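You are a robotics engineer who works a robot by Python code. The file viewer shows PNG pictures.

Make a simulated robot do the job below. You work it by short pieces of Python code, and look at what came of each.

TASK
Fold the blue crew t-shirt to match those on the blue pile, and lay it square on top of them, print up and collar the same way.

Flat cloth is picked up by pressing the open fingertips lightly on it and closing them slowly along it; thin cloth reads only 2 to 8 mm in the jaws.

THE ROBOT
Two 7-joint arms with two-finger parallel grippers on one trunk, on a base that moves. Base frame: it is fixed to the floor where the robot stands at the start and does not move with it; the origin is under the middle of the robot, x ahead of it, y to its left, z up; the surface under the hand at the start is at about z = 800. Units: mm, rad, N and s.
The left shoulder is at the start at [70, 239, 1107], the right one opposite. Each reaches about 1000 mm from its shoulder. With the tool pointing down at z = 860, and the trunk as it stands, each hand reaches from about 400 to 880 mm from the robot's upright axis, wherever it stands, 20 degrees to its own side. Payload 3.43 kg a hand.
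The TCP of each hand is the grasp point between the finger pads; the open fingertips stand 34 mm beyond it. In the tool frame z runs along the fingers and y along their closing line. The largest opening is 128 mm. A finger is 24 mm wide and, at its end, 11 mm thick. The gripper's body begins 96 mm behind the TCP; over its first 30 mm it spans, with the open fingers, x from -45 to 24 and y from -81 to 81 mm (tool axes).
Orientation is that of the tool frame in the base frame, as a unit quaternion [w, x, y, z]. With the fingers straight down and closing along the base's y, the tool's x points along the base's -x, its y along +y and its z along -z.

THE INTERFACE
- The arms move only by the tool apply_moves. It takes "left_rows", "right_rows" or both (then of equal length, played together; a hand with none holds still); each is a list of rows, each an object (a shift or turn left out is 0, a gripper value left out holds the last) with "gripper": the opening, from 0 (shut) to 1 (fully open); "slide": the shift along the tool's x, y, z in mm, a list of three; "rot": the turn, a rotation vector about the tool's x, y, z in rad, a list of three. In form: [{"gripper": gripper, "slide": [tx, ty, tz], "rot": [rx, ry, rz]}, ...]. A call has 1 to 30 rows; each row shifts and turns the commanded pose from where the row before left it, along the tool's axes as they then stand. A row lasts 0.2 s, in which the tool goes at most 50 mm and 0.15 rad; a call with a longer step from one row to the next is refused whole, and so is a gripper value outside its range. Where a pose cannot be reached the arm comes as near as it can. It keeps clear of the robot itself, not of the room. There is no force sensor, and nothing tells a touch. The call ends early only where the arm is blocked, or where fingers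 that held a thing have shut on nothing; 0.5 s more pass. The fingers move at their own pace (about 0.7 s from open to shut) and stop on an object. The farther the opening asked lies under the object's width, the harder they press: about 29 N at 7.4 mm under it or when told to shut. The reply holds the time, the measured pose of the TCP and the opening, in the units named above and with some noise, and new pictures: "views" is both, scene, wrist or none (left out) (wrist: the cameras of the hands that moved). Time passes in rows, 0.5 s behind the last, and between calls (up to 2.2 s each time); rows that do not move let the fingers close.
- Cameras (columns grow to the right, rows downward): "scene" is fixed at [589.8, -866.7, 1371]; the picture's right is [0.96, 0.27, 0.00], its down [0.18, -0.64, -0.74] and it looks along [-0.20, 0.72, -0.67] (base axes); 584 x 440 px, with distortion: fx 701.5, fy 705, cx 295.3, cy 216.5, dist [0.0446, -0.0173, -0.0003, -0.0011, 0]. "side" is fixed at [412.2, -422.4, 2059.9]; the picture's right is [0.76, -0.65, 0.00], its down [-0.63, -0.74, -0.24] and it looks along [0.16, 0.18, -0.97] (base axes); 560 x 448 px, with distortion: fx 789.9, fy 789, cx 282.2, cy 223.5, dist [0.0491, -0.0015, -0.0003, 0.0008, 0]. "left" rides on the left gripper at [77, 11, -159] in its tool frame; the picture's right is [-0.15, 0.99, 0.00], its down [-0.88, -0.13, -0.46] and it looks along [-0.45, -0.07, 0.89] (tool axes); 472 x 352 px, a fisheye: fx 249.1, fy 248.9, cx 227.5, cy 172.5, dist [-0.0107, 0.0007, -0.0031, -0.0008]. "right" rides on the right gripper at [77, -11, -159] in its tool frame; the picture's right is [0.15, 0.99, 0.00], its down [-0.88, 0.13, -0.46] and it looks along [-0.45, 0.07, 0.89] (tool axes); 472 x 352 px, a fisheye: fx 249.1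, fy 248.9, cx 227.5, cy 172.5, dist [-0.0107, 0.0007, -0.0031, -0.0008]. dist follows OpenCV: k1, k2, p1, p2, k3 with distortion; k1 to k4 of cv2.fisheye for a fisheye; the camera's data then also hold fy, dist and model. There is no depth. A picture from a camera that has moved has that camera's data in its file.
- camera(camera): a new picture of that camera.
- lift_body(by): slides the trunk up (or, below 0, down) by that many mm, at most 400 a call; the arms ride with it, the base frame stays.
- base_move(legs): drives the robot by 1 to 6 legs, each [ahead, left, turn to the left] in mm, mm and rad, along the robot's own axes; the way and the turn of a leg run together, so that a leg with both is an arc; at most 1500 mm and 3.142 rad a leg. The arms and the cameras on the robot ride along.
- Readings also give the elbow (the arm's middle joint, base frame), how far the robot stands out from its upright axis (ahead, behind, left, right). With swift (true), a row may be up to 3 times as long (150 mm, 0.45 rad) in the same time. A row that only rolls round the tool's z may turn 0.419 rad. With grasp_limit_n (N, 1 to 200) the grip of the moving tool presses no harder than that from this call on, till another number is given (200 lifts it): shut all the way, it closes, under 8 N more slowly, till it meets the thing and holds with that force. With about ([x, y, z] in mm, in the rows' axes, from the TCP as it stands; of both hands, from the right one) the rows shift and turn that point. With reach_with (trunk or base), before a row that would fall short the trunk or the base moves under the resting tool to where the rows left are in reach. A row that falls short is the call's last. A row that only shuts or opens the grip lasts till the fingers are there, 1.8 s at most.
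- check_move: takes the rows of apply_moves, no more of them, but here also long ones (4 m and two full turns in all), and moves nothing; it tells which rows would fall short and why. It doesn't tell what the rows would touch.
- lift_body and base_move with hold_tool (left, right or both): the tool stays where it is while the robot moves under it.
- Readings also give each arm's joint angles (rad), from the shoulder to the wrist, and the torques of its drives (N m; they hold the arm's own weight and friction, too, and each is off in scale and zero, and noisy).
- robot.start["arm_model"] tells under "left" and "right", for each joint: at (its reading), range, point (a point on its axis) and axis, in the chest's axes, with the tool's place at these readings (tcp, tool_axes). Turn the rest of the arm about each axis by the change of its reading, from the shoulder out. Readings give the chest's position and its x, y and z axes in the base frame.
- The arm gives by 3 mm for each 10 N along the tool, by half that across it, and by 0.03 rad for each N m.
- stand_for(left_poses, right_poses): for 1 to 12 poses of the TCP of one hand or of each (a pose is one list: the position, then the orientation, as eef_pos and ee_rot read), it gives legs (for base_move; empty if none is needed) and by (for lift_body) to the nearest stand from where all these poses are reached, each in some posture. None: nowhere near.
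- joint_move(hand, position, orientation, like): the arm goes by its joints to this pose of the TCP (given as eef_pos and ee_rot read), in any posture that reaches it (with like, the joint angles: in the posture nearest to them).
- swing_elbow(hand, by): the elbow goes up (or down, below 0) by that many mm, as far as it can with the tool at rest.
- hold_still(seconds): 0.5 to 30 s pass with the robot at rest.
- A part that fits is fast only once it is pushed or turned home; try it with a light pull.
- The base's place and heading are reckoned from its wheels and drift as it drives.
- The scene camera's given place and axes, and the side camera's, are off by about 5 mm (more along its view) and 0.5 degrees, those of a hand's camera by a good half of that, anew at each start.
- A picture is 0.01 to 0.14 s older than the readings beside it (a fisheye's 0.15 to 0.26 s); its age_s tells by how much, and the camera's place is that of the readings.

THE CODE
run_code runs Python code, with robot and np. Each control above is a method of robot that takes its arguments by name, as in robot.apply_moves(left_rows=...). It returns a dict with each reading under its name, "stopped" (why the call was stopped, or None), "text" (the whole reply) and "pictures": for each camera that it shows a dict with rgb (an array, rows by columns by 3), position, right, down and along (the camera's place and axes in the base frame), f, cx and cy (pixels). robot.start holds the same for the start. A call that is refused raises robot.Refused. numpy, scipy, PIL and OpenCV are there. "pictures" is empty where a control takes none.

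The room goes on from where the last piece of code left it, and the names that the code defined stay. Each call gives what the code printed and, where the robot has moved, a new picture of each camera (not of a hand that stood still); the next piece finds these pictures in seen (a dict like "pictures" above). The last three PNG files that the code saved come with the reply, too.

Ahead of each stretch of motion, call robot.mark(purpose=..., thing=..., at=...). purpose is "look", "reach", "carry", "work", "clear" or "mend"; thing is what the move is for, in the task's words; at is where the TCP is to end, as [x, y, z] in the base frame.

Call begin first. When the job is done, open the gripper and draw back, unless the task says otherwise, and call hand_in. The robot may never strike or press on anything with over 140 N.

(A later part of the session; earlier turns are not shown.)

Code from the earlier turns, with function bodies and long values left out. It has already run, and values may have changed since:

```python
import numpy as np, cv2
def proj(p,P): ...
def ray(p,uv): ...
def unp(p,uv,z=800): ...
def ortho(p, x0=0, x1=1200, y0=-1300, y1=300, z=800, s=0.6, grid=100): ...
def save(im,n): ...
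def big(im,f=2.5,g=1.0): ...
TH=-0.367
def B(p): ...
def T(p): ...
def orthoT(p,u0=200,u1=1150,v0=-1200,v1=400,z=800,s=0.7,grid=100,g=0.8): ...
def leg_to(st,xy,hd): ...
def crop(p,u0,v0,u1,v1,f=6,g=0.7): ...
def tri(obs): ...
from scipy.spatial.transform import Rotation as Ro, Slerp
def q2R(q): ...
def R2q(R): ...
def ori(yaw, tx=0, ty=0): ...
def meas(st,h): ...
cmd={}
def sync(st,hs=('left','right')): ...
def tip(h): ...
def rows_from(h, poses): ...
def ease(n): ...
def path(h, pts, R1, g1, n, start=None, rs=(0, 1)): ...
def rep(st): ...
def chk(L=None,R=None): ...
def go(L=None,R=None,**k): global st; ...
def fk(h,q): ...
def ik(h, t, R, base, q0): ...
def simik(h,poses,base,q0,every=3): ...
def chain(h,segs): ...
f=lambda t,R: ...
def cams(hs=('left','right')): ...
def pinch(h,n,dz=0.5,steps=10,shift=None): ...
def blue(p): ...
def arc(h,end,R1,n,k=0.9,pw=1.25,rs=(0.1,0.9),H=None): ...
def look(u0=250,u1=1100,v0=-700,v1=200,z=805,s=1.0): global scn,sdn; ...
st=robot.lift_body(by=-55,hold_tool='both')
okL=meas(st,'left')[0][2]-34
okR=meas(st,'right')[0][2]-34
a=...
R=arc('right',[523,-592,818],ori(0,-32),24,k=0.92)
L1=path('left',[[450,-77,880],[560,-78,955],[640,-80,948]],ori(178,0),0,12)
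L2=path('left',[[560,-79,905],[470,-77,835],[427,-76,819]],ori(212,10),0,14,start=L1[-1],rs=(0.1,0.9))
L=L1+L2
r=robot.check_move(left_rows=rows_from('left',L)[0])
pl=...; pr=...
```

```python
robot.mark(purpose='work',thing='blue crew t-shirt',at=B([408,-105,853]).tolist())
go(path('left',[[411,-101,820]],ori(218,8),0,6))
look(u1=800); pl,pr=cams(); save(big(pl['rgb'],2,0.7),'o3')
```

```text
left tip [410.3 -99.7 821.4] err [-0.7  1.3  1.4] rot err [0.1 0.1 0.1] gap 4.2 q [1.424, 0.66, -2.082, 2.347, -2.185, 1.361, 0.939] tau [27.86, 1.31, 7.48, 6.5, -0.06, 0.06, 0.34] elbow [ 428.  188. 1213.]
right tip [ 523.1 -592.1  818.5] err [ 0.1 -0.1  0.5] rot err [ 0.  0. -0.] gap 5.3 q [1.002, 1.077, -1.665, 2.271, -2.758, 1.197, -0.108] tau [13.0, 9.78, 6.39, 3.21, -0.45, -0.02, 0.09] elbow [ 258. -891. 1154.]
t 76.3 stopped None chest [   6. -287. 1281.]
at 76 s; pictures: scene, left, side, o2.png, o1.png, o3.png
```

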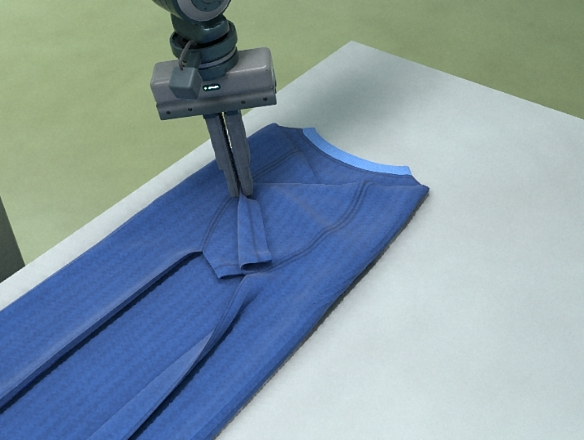

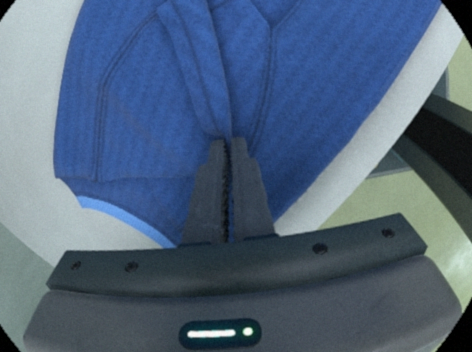

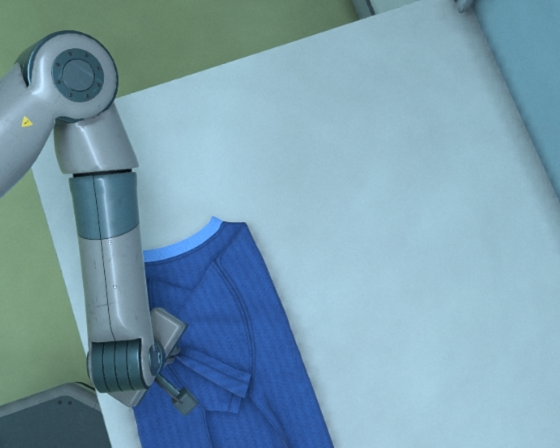

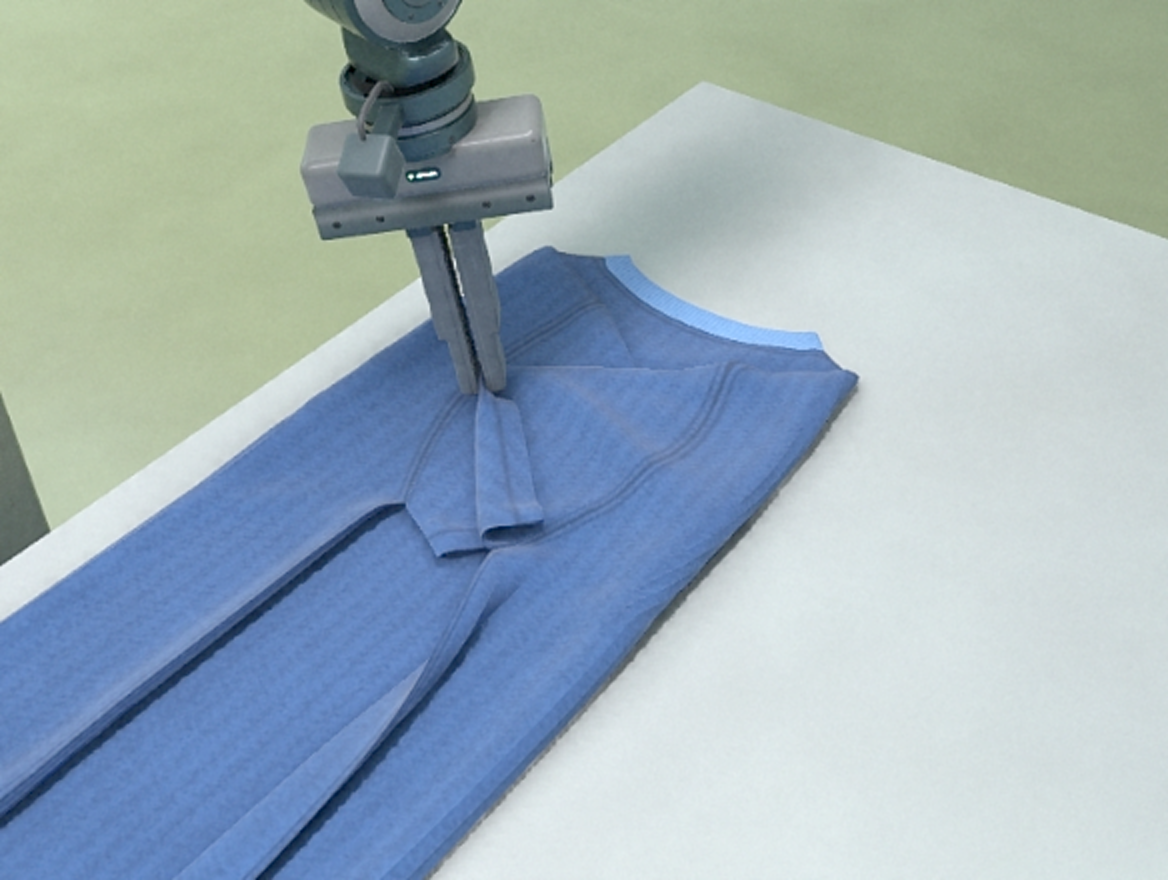

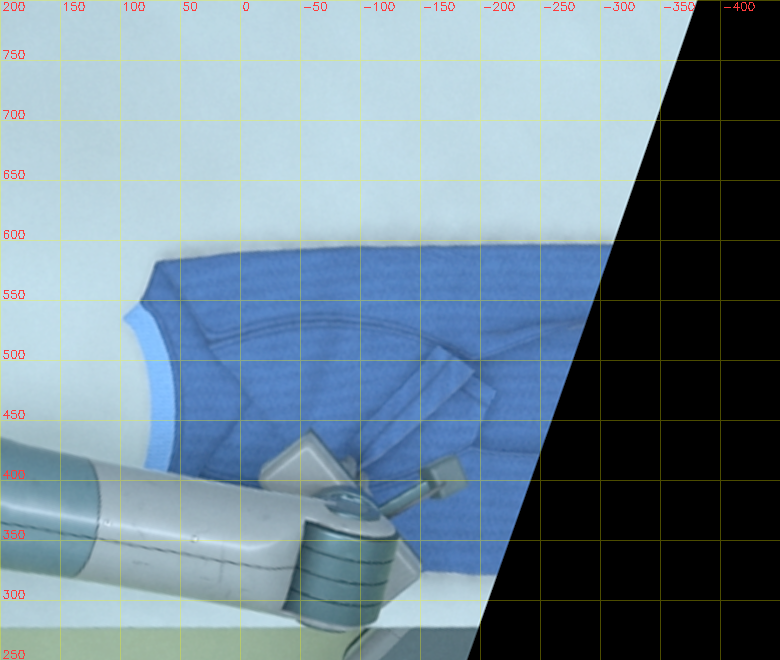

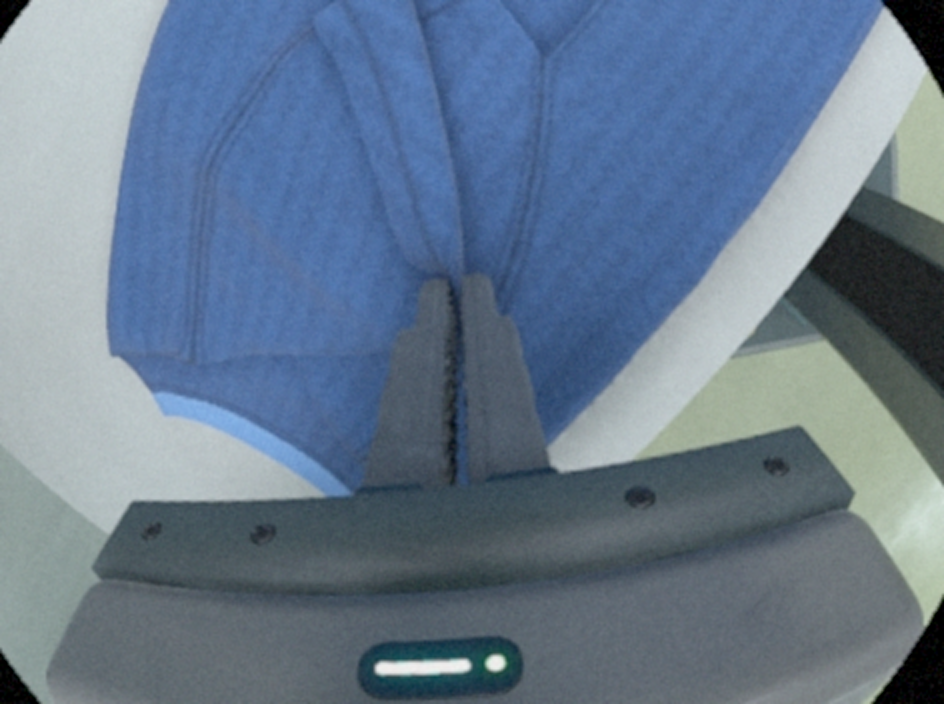

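```python
nL=np.array([-0.788,-0.616,0]); tL=tip('left').copy(); tR=tip('right').copy()
L1=path('left',[tL+nL*10+[0,0,-3]],ori(218,0),30,6); R1=path('right',[tR+[-12,0,-1]],ori(0,-12),34,6)
robot.mark(purpose='clear',thing='blue crew t-shirt',at=B(L1[-1][0]-34*L1[-1][1][:,2]).tolist())
go(L1,R1)
look(u1=800); pl,pr=cams(); save(np.hstack([big(pl['rgb'],1.6,0.7),big(pr['rgb'],1.6,0.7)]),'o3')
```

```text
left tip [ 402.5 -106.   818.8] err [-0.7  1.2  1.8] rot err [0.3 0.  0.1] gap 30.8 q [1.424, 0.714, -2.054, 2.304, -2.065, 1.237, 0.81] tau [28.46, 0.39, 6.65, 6.47, -0.04, 0.07, 0.22] elbow [ 415.  207. 1216.]
right tip [ 511.3 -591.5  817.8] err [0.3 0.5 0.8] rot err [ 0.1  0.1 -0. ] gap 35.0 q [1.152, 1.016, -1.642, 2.129, -2.197, 1.253, -0.358] tau [16.04, 6.93, 7.44, 2.22, -0.11, -0.06, 0.11] elbow [ 295. -876. 1176.]
t 78.0 stopped None chest [   6. -287. 1281.]
at 78 s; pictures: scene, right, left, side, o2.png, o1.png, o3.png
```

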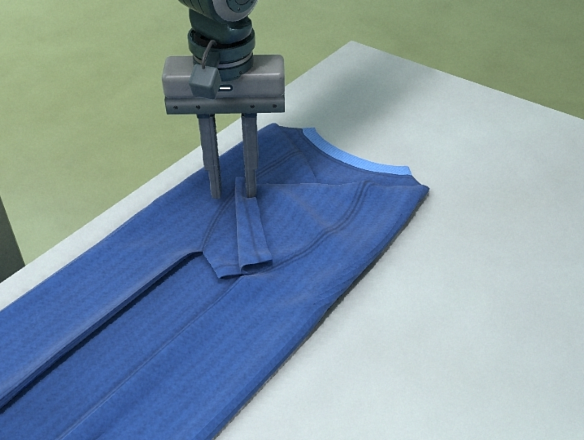

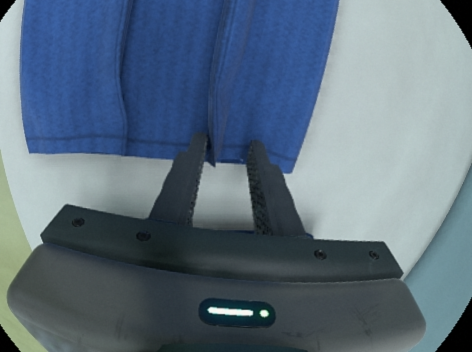

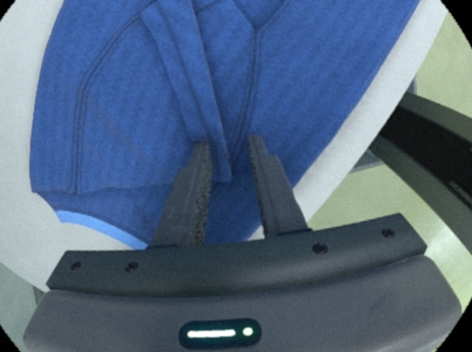

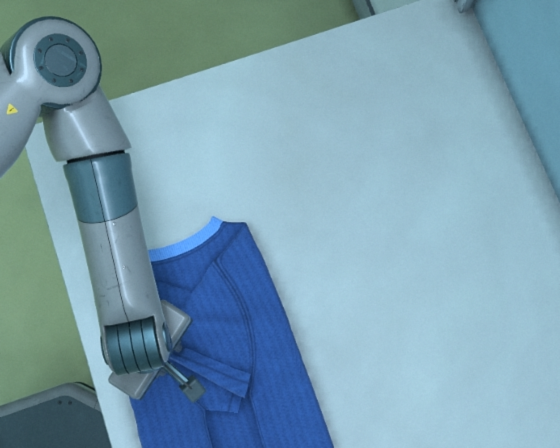

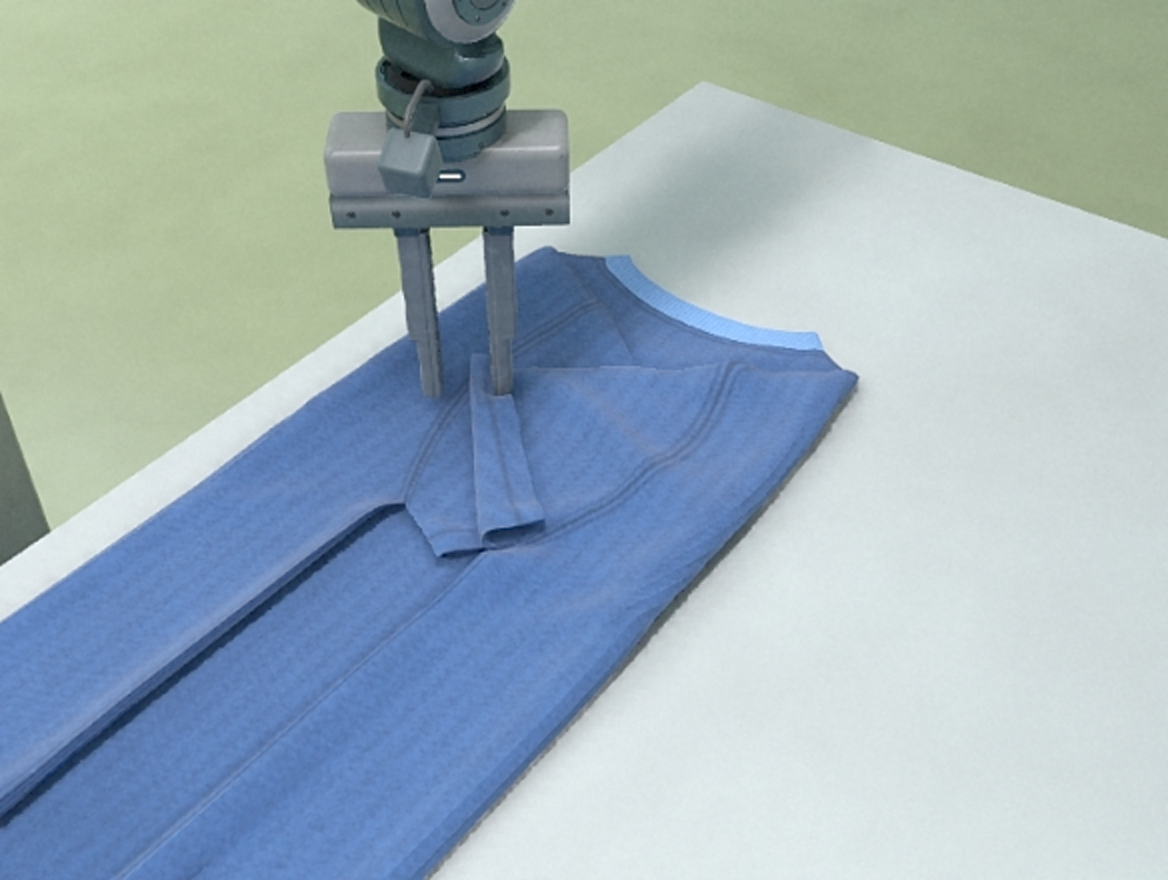

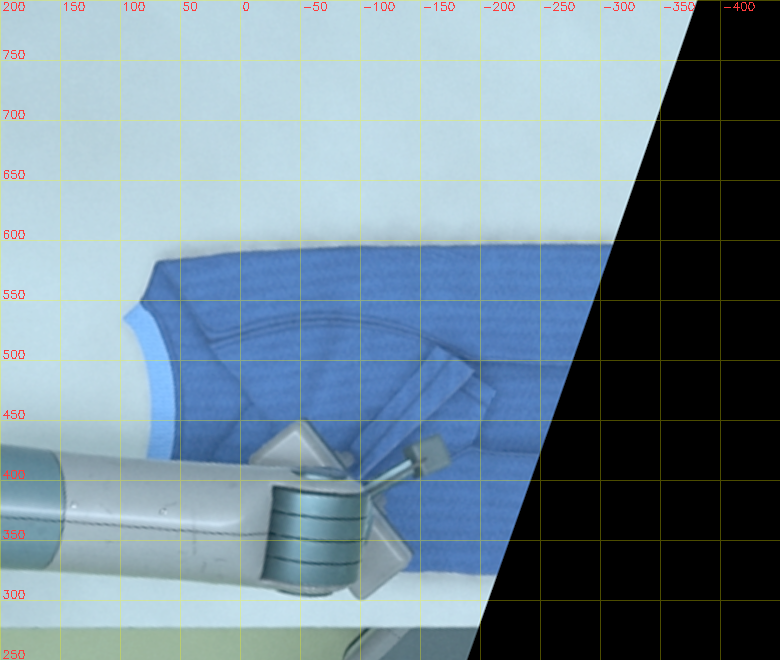

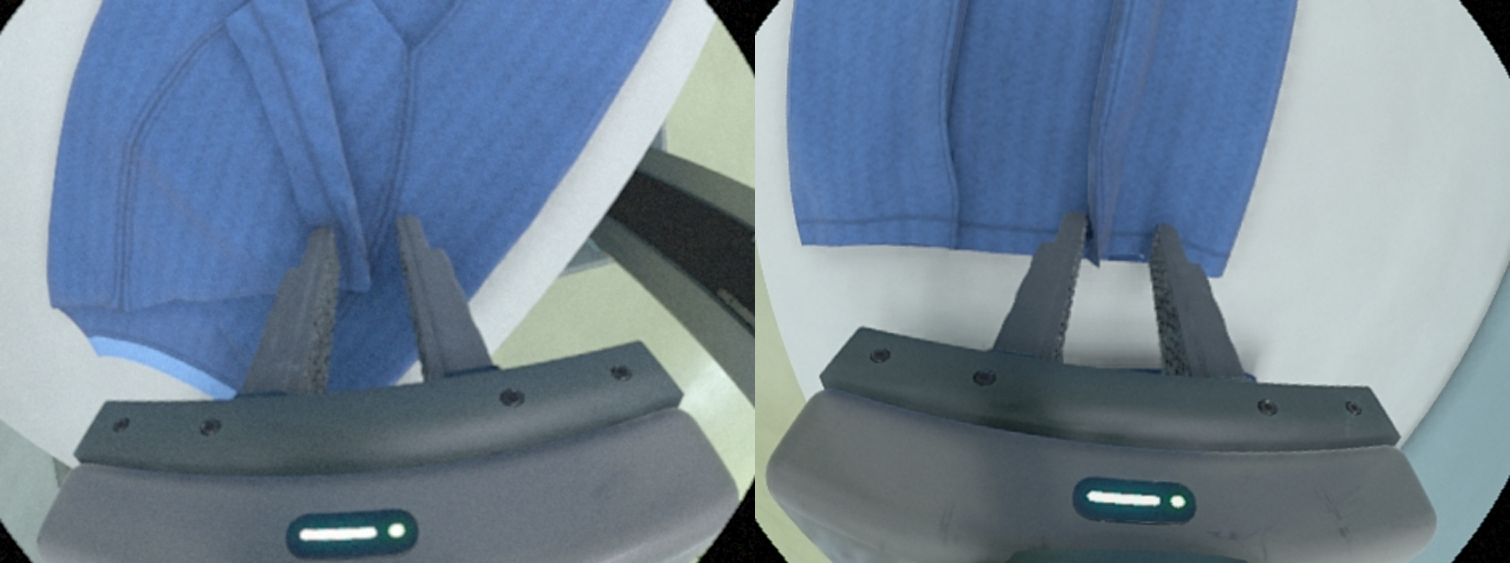

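```python
tL=tip('left').copy(); tR=tip('right').copy()
L=path('left',[tL+nL*5+[0,0,-2.5],tL+nL*30+[0,0,-2],tL+nL*50+[0,0,0]],ori(218,0),30,8)
R=path('right',[tR+[-15,0,-2],tR+[-36,0,-2]],ori(0,0),34,8)
robot.mark(purpose='work',thing='blue crew t-shirt',at=B(L[-1][0]-34*L[-1][1][:,2]).tolist())
go(L,R)
look(u1=800); pl,pr=cams(); save(np.hstack([big(pl['rgb'],1.6,0.7),big(pr['rgb'],1.6,0.7)]),'o3')
```

```text
left tip [ 362.7 -136.6  818.3] err [-1.   1.3  1.3] rot err [-0.1 -0.2  0.1] gap 30.8 q [1.374, 0.63, -2.051, 2.388, -2.138, 1.304, 0.984] tau [27.21, 0.57, 6.97, 6.42, 0.04, 0.0, 0.3] elbow [ 431.  177. 1196.]
right tip [ 475.1 -592.2  815.8] err [ 0.1 -0.2  0.8] rot err [-0.1  0.2 -0.1] gap 35.0 q [1.199, 0.991, -1.669, 2.075, -1.957, 1.321, -0.44] tau [16.78, 5.84, 7.37, 1.73, 0.08, 0.04, 0.16] elbow [ 307. -870. 1184.]
t 80.8 stopped None chest [   6. -287. 1281.]
at 81 s; pictures: scene, right, left, side, o2.png, o1.png, o3.png
```

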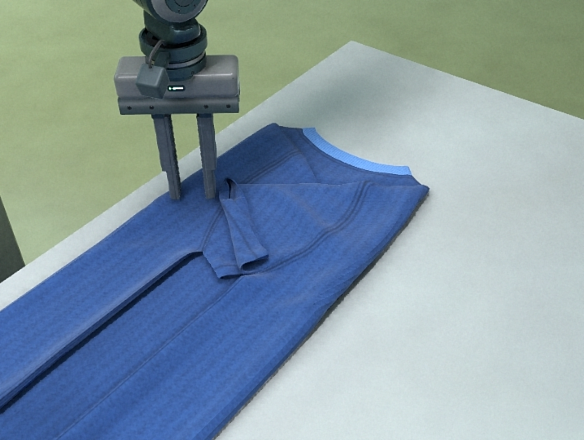

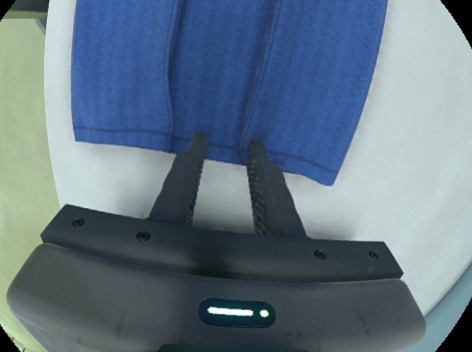

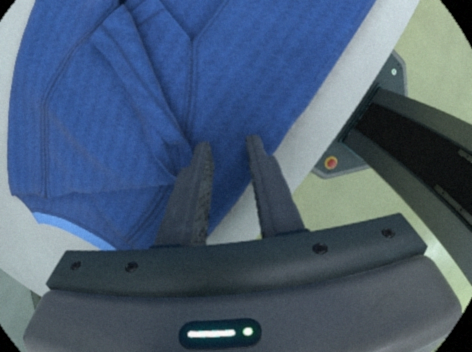

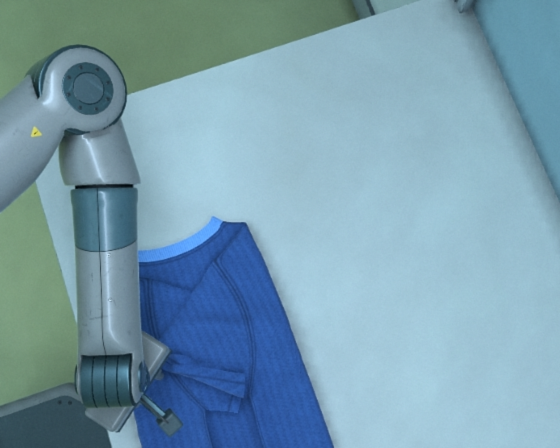

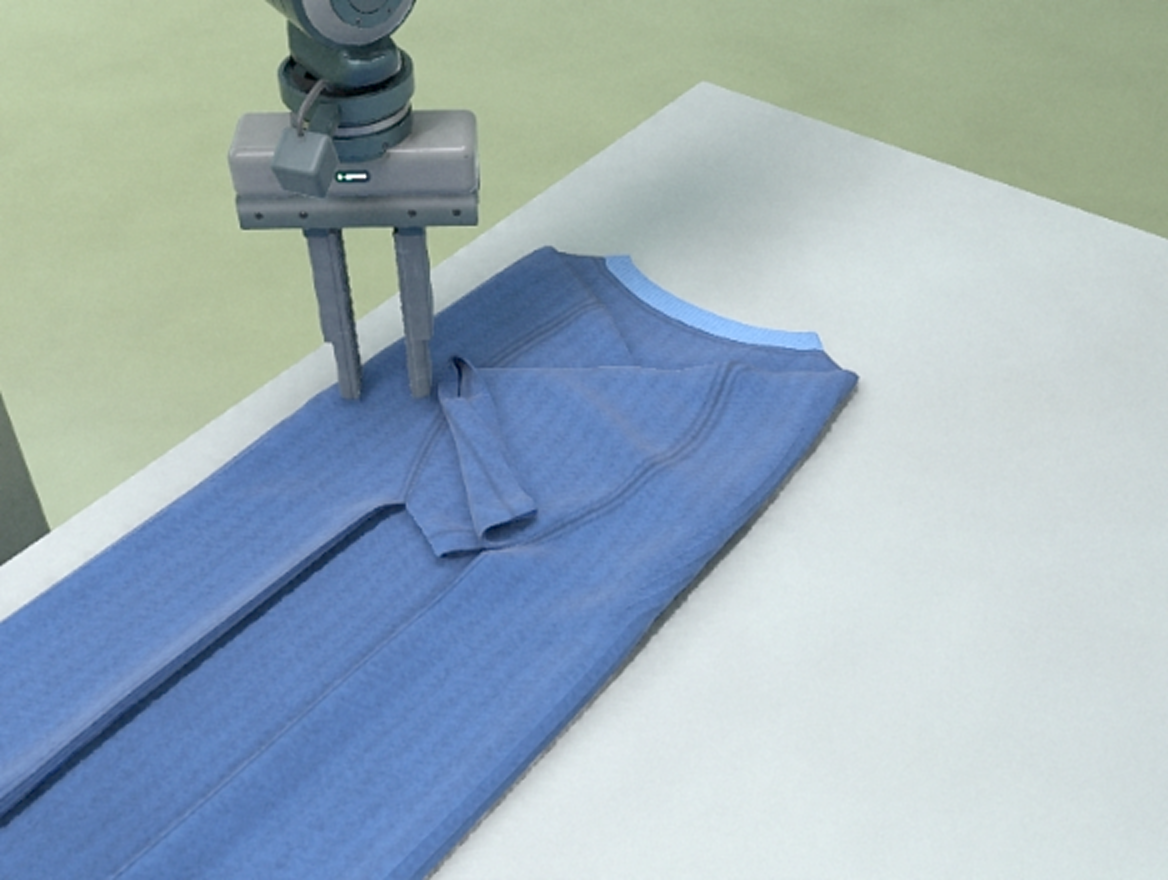

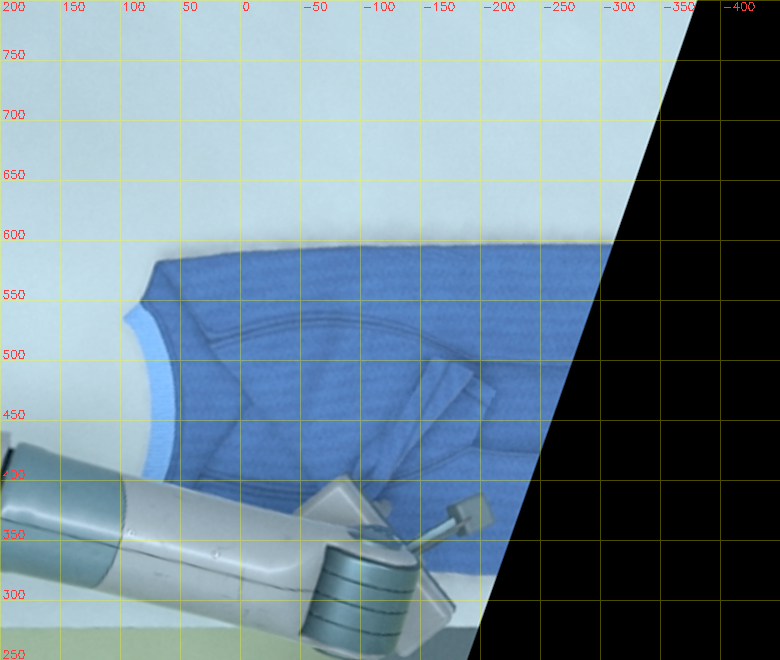

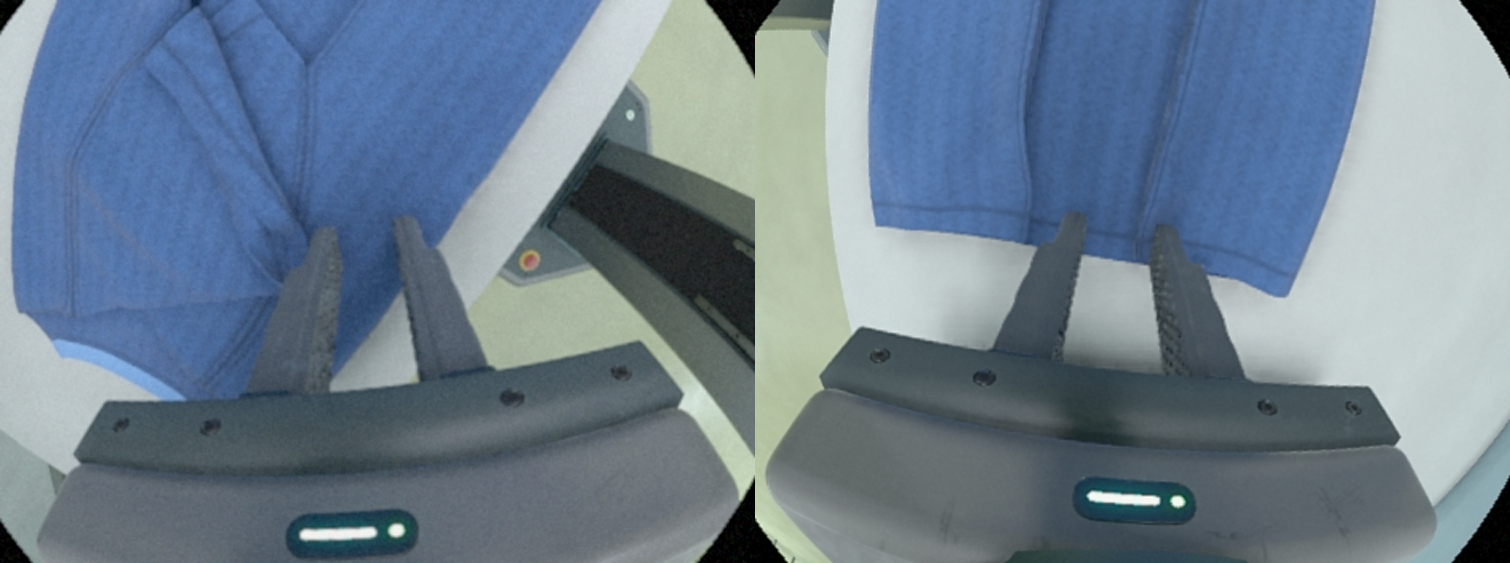

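```python
tL=tip('left').copy()
L1=path('left',[tL+[5,0,35],[470,-120,860],[508,-131,835],[505,-135,813]],ori(230,0),10,10)
L2=path('left',[[480,-167,812],[452,-203,812.5]],ori(230,0),10,8,start=L1[-1])
L=L1+L2
r=robot.check_move(left_rows=rows_from('left',L)[0]); print(r['text'])
robot.mark(purpose='mend',thing='blue crew t-shirt',at=B(L[-1][0]-34*L[-1][1][:,2]).tolist())
go(L)
look(u1=800); pl,pr=cams(); save(big(pl['rgb'],2,0.7),'o3')
```

```text
every row is in reach
left tip [ 451.1 -202.2  814.5] err [-0.9  0.8  2. ] rot err [ 0.1 -0.1  0. ] gap 10.1 q [1.403, 0.471, -1.96, 2.093, -1.955, 1.257, 1.03] tau [32.03, -0.29, 9.06, 4.9, 0.07, 0.19, 0.38] elbow [ 465.  115. 1203.]
right tip [ 475.2 -592.4  815.7] err [ 0.2 -0.4  0.7] rot err [-0.   0.2 -0.1] gap 35.0 q [1.201, 0.993, -1.669, 2.075, -1.957, 1.321, -0.44] tau [16.48, 6.71, 7.08, 1.89, 0.07, -0.06, 0.09] elbow [ 307. -871. 1184.]
t 84.9 stopped None chest [   7. -287. 1281.]
at 85 s; pictures: scene, left, side, o2.png, o1.png, o3.png
```

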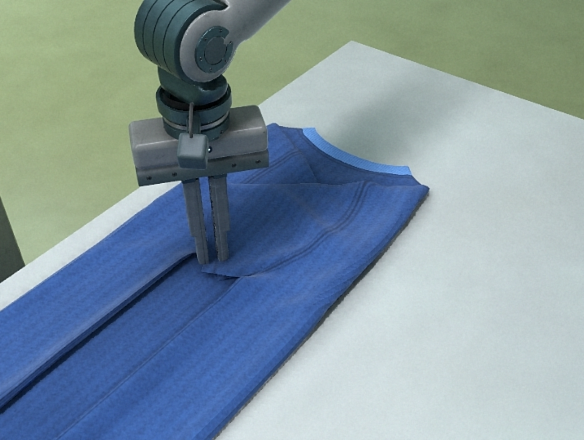

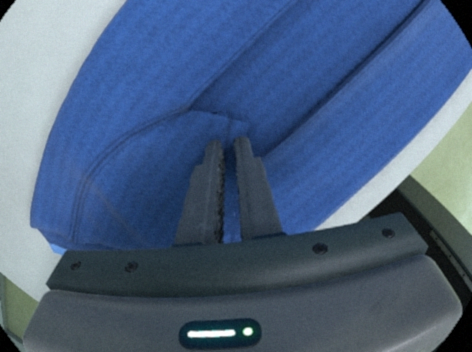

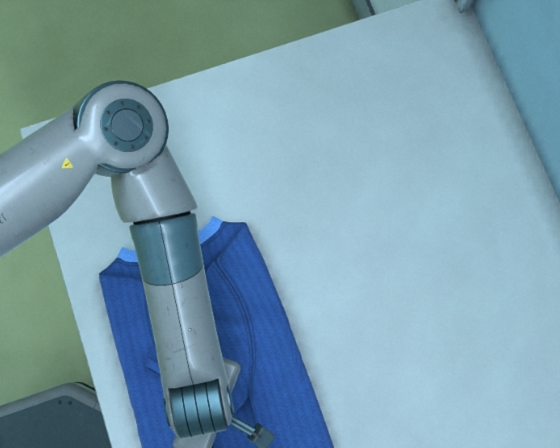

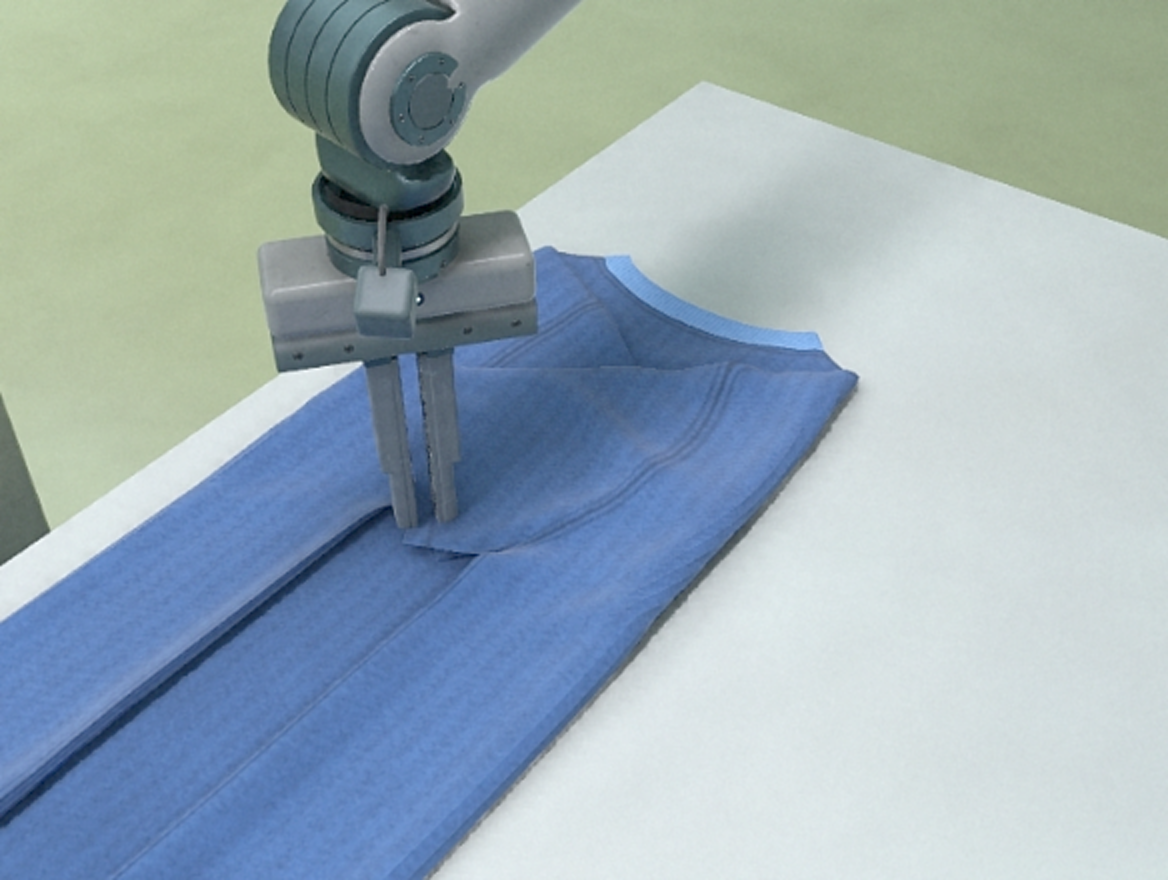

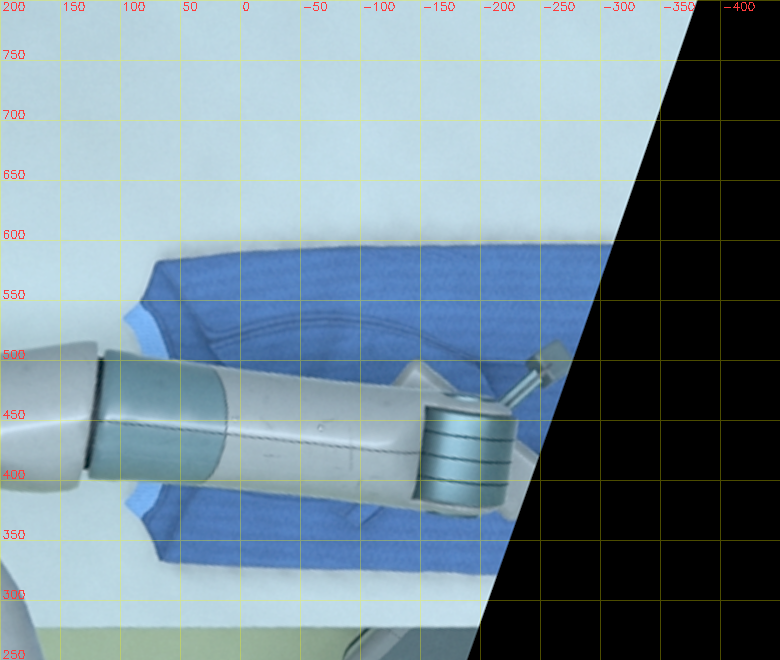

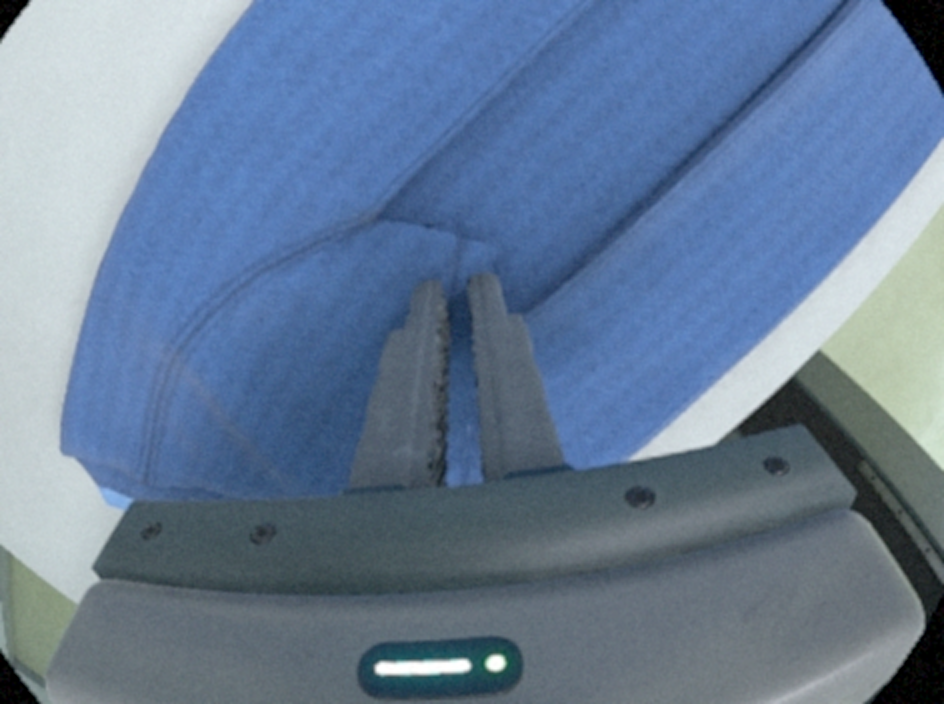

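```python
tL=tip('left').copy(); tR=tip('right').copy()
L=path('left',[tL+[0,0,70],[566,0,900],[566,39,880],[566,39,838]],ori(270),50,22)
R=path('right',[tR+[0,0,90],[380,-300,900],[352,20,890],[352,39,838]],ori(90),50,22)
L2=L+[([566,39,803],ori(270),50),([566,-120,950],ori(270),0),([570,-270,1100],ori(270),0),([570,-380,1000],ori(270),0),([570,-480,900],ori(270),0)]
R2=R+[([352,39,803],ori(90),50),([352,-120,950],ori(90),0),([350,-270,1100],ori(90),0),([348,-380,1000],ori(90),0),([345,-480,900],ori(90),0)]
chk(L,R); chk(L2,R2)
bs=(7,-287,-0.011,1281)
simik('left',L2[:22],bs,st['left_joint angles'],11);simik('right',R2[:22],bs,st['right_joint angles'],11)
```

```text
left_rows max step 26.3 0.042
right_rows max step 56.8 0.094
right hand would fall short: row 18, 19, 20, 21, 22 (row 18: the arm would meet the robot's body; short by 14.0 mm and 0.035 rad; no clear posture reaches the last pose from here; it does with the base 0.0 mm ahead and 100.0 to the left and the trunk moved by -150.0; it does with the tool turned by [0.209, -0.471, 0.0] rad about the base axes; with reach_with the robot looks for a place from which the rows are in reach)
left_rows max step 216.5 0.042
right_rows max step 216.5 0.094
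right hand would fall short: row 18, 19, 20, 21, 22, 23, 24, 27 (row 18: the arm would meet the robot's body; short by 14.0 mm and 0.035 rad; the last pose is in reach with the trunk moved by 50.0 mm; with reach_with the robot looks for a place from which the rows are in reach)
left [530. -51. 881.] q [ 1.54  0.81 -1.91  2.01 -1.75  1.26  0.89] err 0.0 elbow [ 396.  239. 1260.]
left [566.  39. 838.] q [ 1.47  0.92 -1.92  1.82 -1.74  1.18  0.95] err 0.0 elbow [ 361.  272. 1242.]
right [ 401. -290.  890.] q [ 1.31  0.29 -1.68  2.17 -1.87  1.56 -0.47] err 0.0 elbow [ 475. -620. 1173.]
right [352.  39. 838.] q [ 1.01 -0.35 -1.57  1.49 -2.12  1.62 -1.36] err 44.6 elbow [ 404. -351. 1074.]
at 85 s; pictures: scene, side
```

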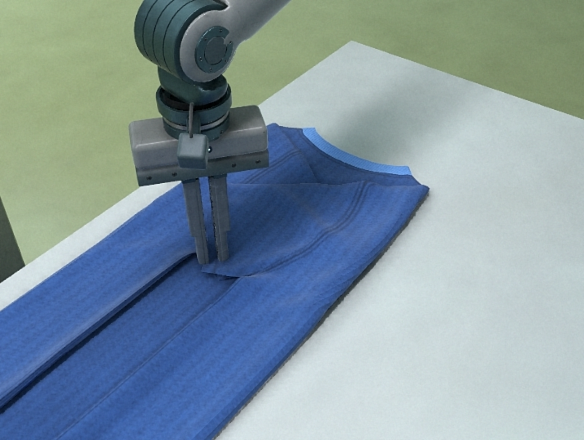

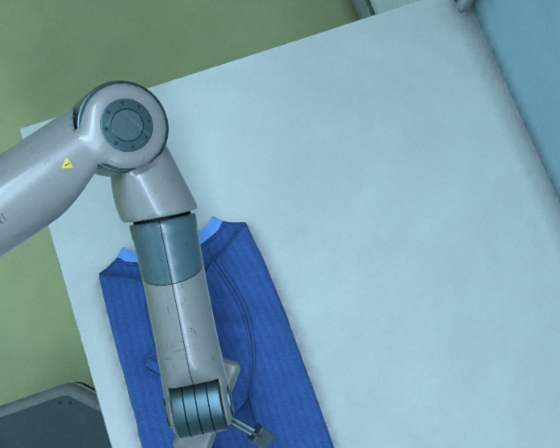

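```python
def best(h,t,R,base):
    b=None
    for q0 in ([1.4,0.3,-1.8,1.6,-1.7,1.2,0.0],[1.9,0.1,-2.0,1.2,-1.3,1.4,0.0],[1.2,0.9,-1.7,2.1,-2.0,1.3,0.0]):
        q,e,pts=ik(h,t,R,base,np.array(q0))
        if b is None or e<b[1]-0.5: b=(q,e,pts)
    return b
for cz in (1281,1180):
  for h,U,yaw,sg in (('right',350,90,1),('right',566,90,1),('left',350,90,-1),('left',566,270,-1)):
    out=[]
    for rel in (100,150,200,250,300):
        q,e,pts=best(h,[U,sg*rel,805],ori(yaw),(0,0,0,cz)); out.append((rel,round(e),round(q[1],2),round(q[3],2)))
    print(cz,h,U,out)
print(robot.stand_for(left_poses=[f([566,39,803],ori(270)),f([570,-270,1100],ori(270))],right_poses=[f([352,39,803],ori(90)),f([350,-270,1100],ori(90))])['text'])
print(robot.stand_for(right_poses=[f([566,39,803],ori(270)),f([570,-270,1100],ori(270))],left_poses=[f([352,39,803],ori(90)),f([350,-270,1100],ori(90))])['text'])
```

```text
1281 right 350 [(100, 0, np.float64(-0.08), np.float64(1.96)), (150, 0, np.float64(-0.18), np.float64(1.83)), (200, 0, np.float64(-0.27), np.float64(1.69)), (250, 0, np.float64(-0.35), np.float64(1.53)), (300, 19, np.float64(-0.35), np.float64(1.43))]
1281 right 566 [(100, 0, np.float64(-0.0), np.float64(1.37)), (150, 0, np.float64(-0.12), np.float64(1.23)), (200, 0, np.float64(-0.24), np.float64(1.05)), (250, 4, np.float64(-0.35), np.float64(0.87)), (300, 41, np.float64(-0.35), np.float64(0.92))]
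1281 left 350 [(100, 0, np.float64(-0.09), np.float64(1.95)), (150, 0, np.float64(-0.18), np.float64(1.82)), (200, 0, np.float64(-0.28), np.float64(1.68)), (250, 0, np.float64(-0.35), np.float64(1.52)), (300, 21, np.float64(-0.35), np.float64(1.43))]
1281 left 566 [(100, 0, np.float64(0.01), np.float64(1.35)), (150, 0, np.float64(-0.11), np.float64(1.21)), (200, 0, np.float64(-0.24), np.float64(1.04)), (250, 7, np.float64(-0.35), np.float64(0.87)), (300, 43, np.float64(-0.35), np.float64(0.92))]
1180 right 350 [(100, 0, np.float64(-0.04), np.float64(2.07)), (150, 0, np.float64(-0.14), np.float64(1.94)), (200, 0, np.float64(-0.24), np.float64(1.8)), (250, 0, np.float64(-0.35), np.float64(1.64)), (300, 25, np.float64(-0.35), np.float64(1.56))]
1180 right 566 [(100, 0, np.float64(0.04), np.float64(1.48)), (150, 0, np.float64(-0.08), np.float64(1.35)), (200, 0, np.float64(-0.2), np.float64(1.19)), (250, 0, np.float64(-0.34), np.float64(0.99)), (300, 32, np.float64(-0.35), np.float64(0.99))]
1180 left 350 [(100, 0, np.float64(-0.04), np.float64(2.06)), (150, 0, np.float64(-0.15), np.float64(1.93)), (200, 0, np.float64(-0.25), np.float64(1.79)), (250, 0, np.float64(-0.35), np.float64(1.63)), (300, 28, np.float64(-0.35), np.float64(1.55))]
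1180 left 566 [(100, 0, np.float64(0.03), np.float64(1.47)), (150, 0, np.float64(-0.08), np.float64(1.34)), (200, 0, np.float64(-0.21), np.float64(1.17)), (250, 0, np.float64(-0.35), np.float64(0.97)), (300, 35, np.float64(-0.35), np.float64(1.0))]
legs: [[0.0, 75.0, 0.0]]
by: -100.0
legs: [[0.0, 225.0, 0.0]]
by: -100.0
at 85 s; pictures: scene, side
```

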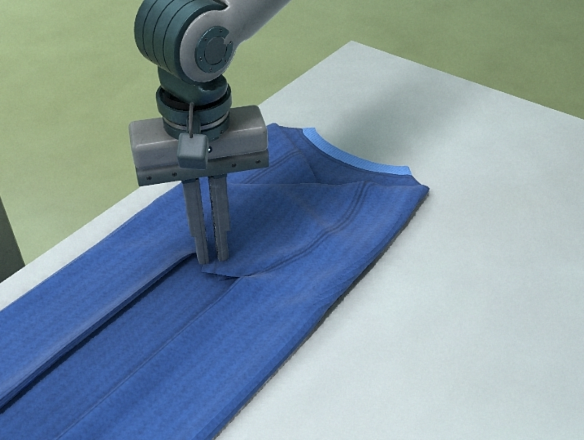

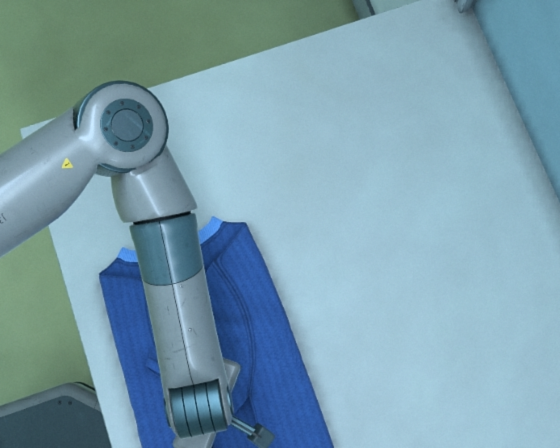

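```python
tL=tip('left').copy(); tR=tip('right').copy()
L=path('left',[tL+[0,0,60],[540,-150,880],[566,-121,860]],ori(270),50,18)
R=path('right',[tR+[0,0,90],[380,-330,900],[352,-121,860]],ori(90),50,18)
r=robot.check_move(left_rows=rows_from('left',L)[0],right_rows=rows_from('right',R)[0]); print(r['text'])
print(max(np.linalg.norm(x['slide']) for x in rows_from('right',R)[0]))
def base_to(U,V,hd=TH,**k):
    global st
    st0=st; lg=leg_to(st,B([U,V,0]),hd); print('leg',np.round(lg,3))
    st=robot.base_move(legs=[lg],**k)
    if not k.get('hold_tool'):
        # carry the commanded poses along with the base
        a=st0['robot x, y, heading']; b=st['robot x, y, heading']; Rd=Ro.from_euler('z',b[2]-a[2]).as_matrix()
        for h in cmd:
            p,Rr=cmd[h]; cmd[h]=(Rd@(p-T([a[0],a[1],0]))+T([b[0],b[1],0]),Rd@Rr)
    rep(st); print('base',T([*st['robot x, y, heading'][:2],0]).round(1),round(st['robot x, y, heading'][2]-TH,4))
    if st['stopped']: print(st['text'])
if 'every row' in r['text']:
    robot.mark(purpose='reach',thing='blue crew t-shirt',at=B([566,39,894]).tolist())
    go(L,R)
    b0=T([*st['robot x, y, heading'][:2],0]); print(b0)
    if not st['stopped']:
        base_to(b0[0],b0[1]+160,st['robot x, y, heading'][2])
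        look(u1=800); pl,pr=cams()
        save(np.hstack([orthoT(pl,u0=280,u1=680,v0=-150,v1=150,s=2,z=805,grid=50),orthoT(pr,u0=280,u1=680,v0=-150,v1=150,s=2,z=805,grid=50)]),'o3')
```

```text
every row is in reach
45.33395462805411
left tip [ 565.  -118.2  861.3] err [-1.   2.8  1.3] rot err [-0.1 -0.  -0.3] gap 50.1 q [1.464, 0.641, -1.836, 1.869, -1.759, 1.283, 1.276] tau [34.8, 0.95, 11.11, 2.95, -0.01, -0.02, 0.2] elbow [ 437.  179. 1235.]
right tip [ 352.1 -120.6  860.3] err [0.1 0.4 0.3] rot err [ 0.2  0.2 -0.1] gap 50.1 q [1.286, -0.147, -1.756, 1.868, -1.883, 1.518, -1.105] tau [19.39, -2.24, 8.23, 1.79, 0.04, 0.0, 0.16] elbow [ 471. -437. 1159.]
t 89.7 stopped None chest [   7. -284. 1282.]
[   3.29632942 -283.92431071    0.        ]
leg [ -1.76 159.99   0.  ]
left tip [565.   38.3 861.4] err [1.7 3.6 1.4] rot err [-0.   0.  -0.4] gap 50.1 q [1.464, 0.641, -1.836, 1.869, -1.759, 1.283, 1.276] tau [35.46, 1.21, 9.88, 1.79, -0.03, -0.09, 0.19] elbow [ 438.  335. 1235.]
right tip [352.7  35.3 860.3] err [3.4 0.7 0.3] rot err [ 0.2  0.2 -0.2] gap 50.1 q [1.288, -0.145, -1.756, 1.868, -1.885, 1.518, -1.105] tau [18.84, -3.15, 8.54, 1.41, 0.13, -0.02, 0.07] elbow [ 471. -281. 1159.]
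t 92.0 stopped None chest [   7. -127. 1282.]
base [   0.6 -128.2    0. ] -0.011
at 92 s; pictures: scene, right, left, side, o2.png, o1.png, o3.png
```

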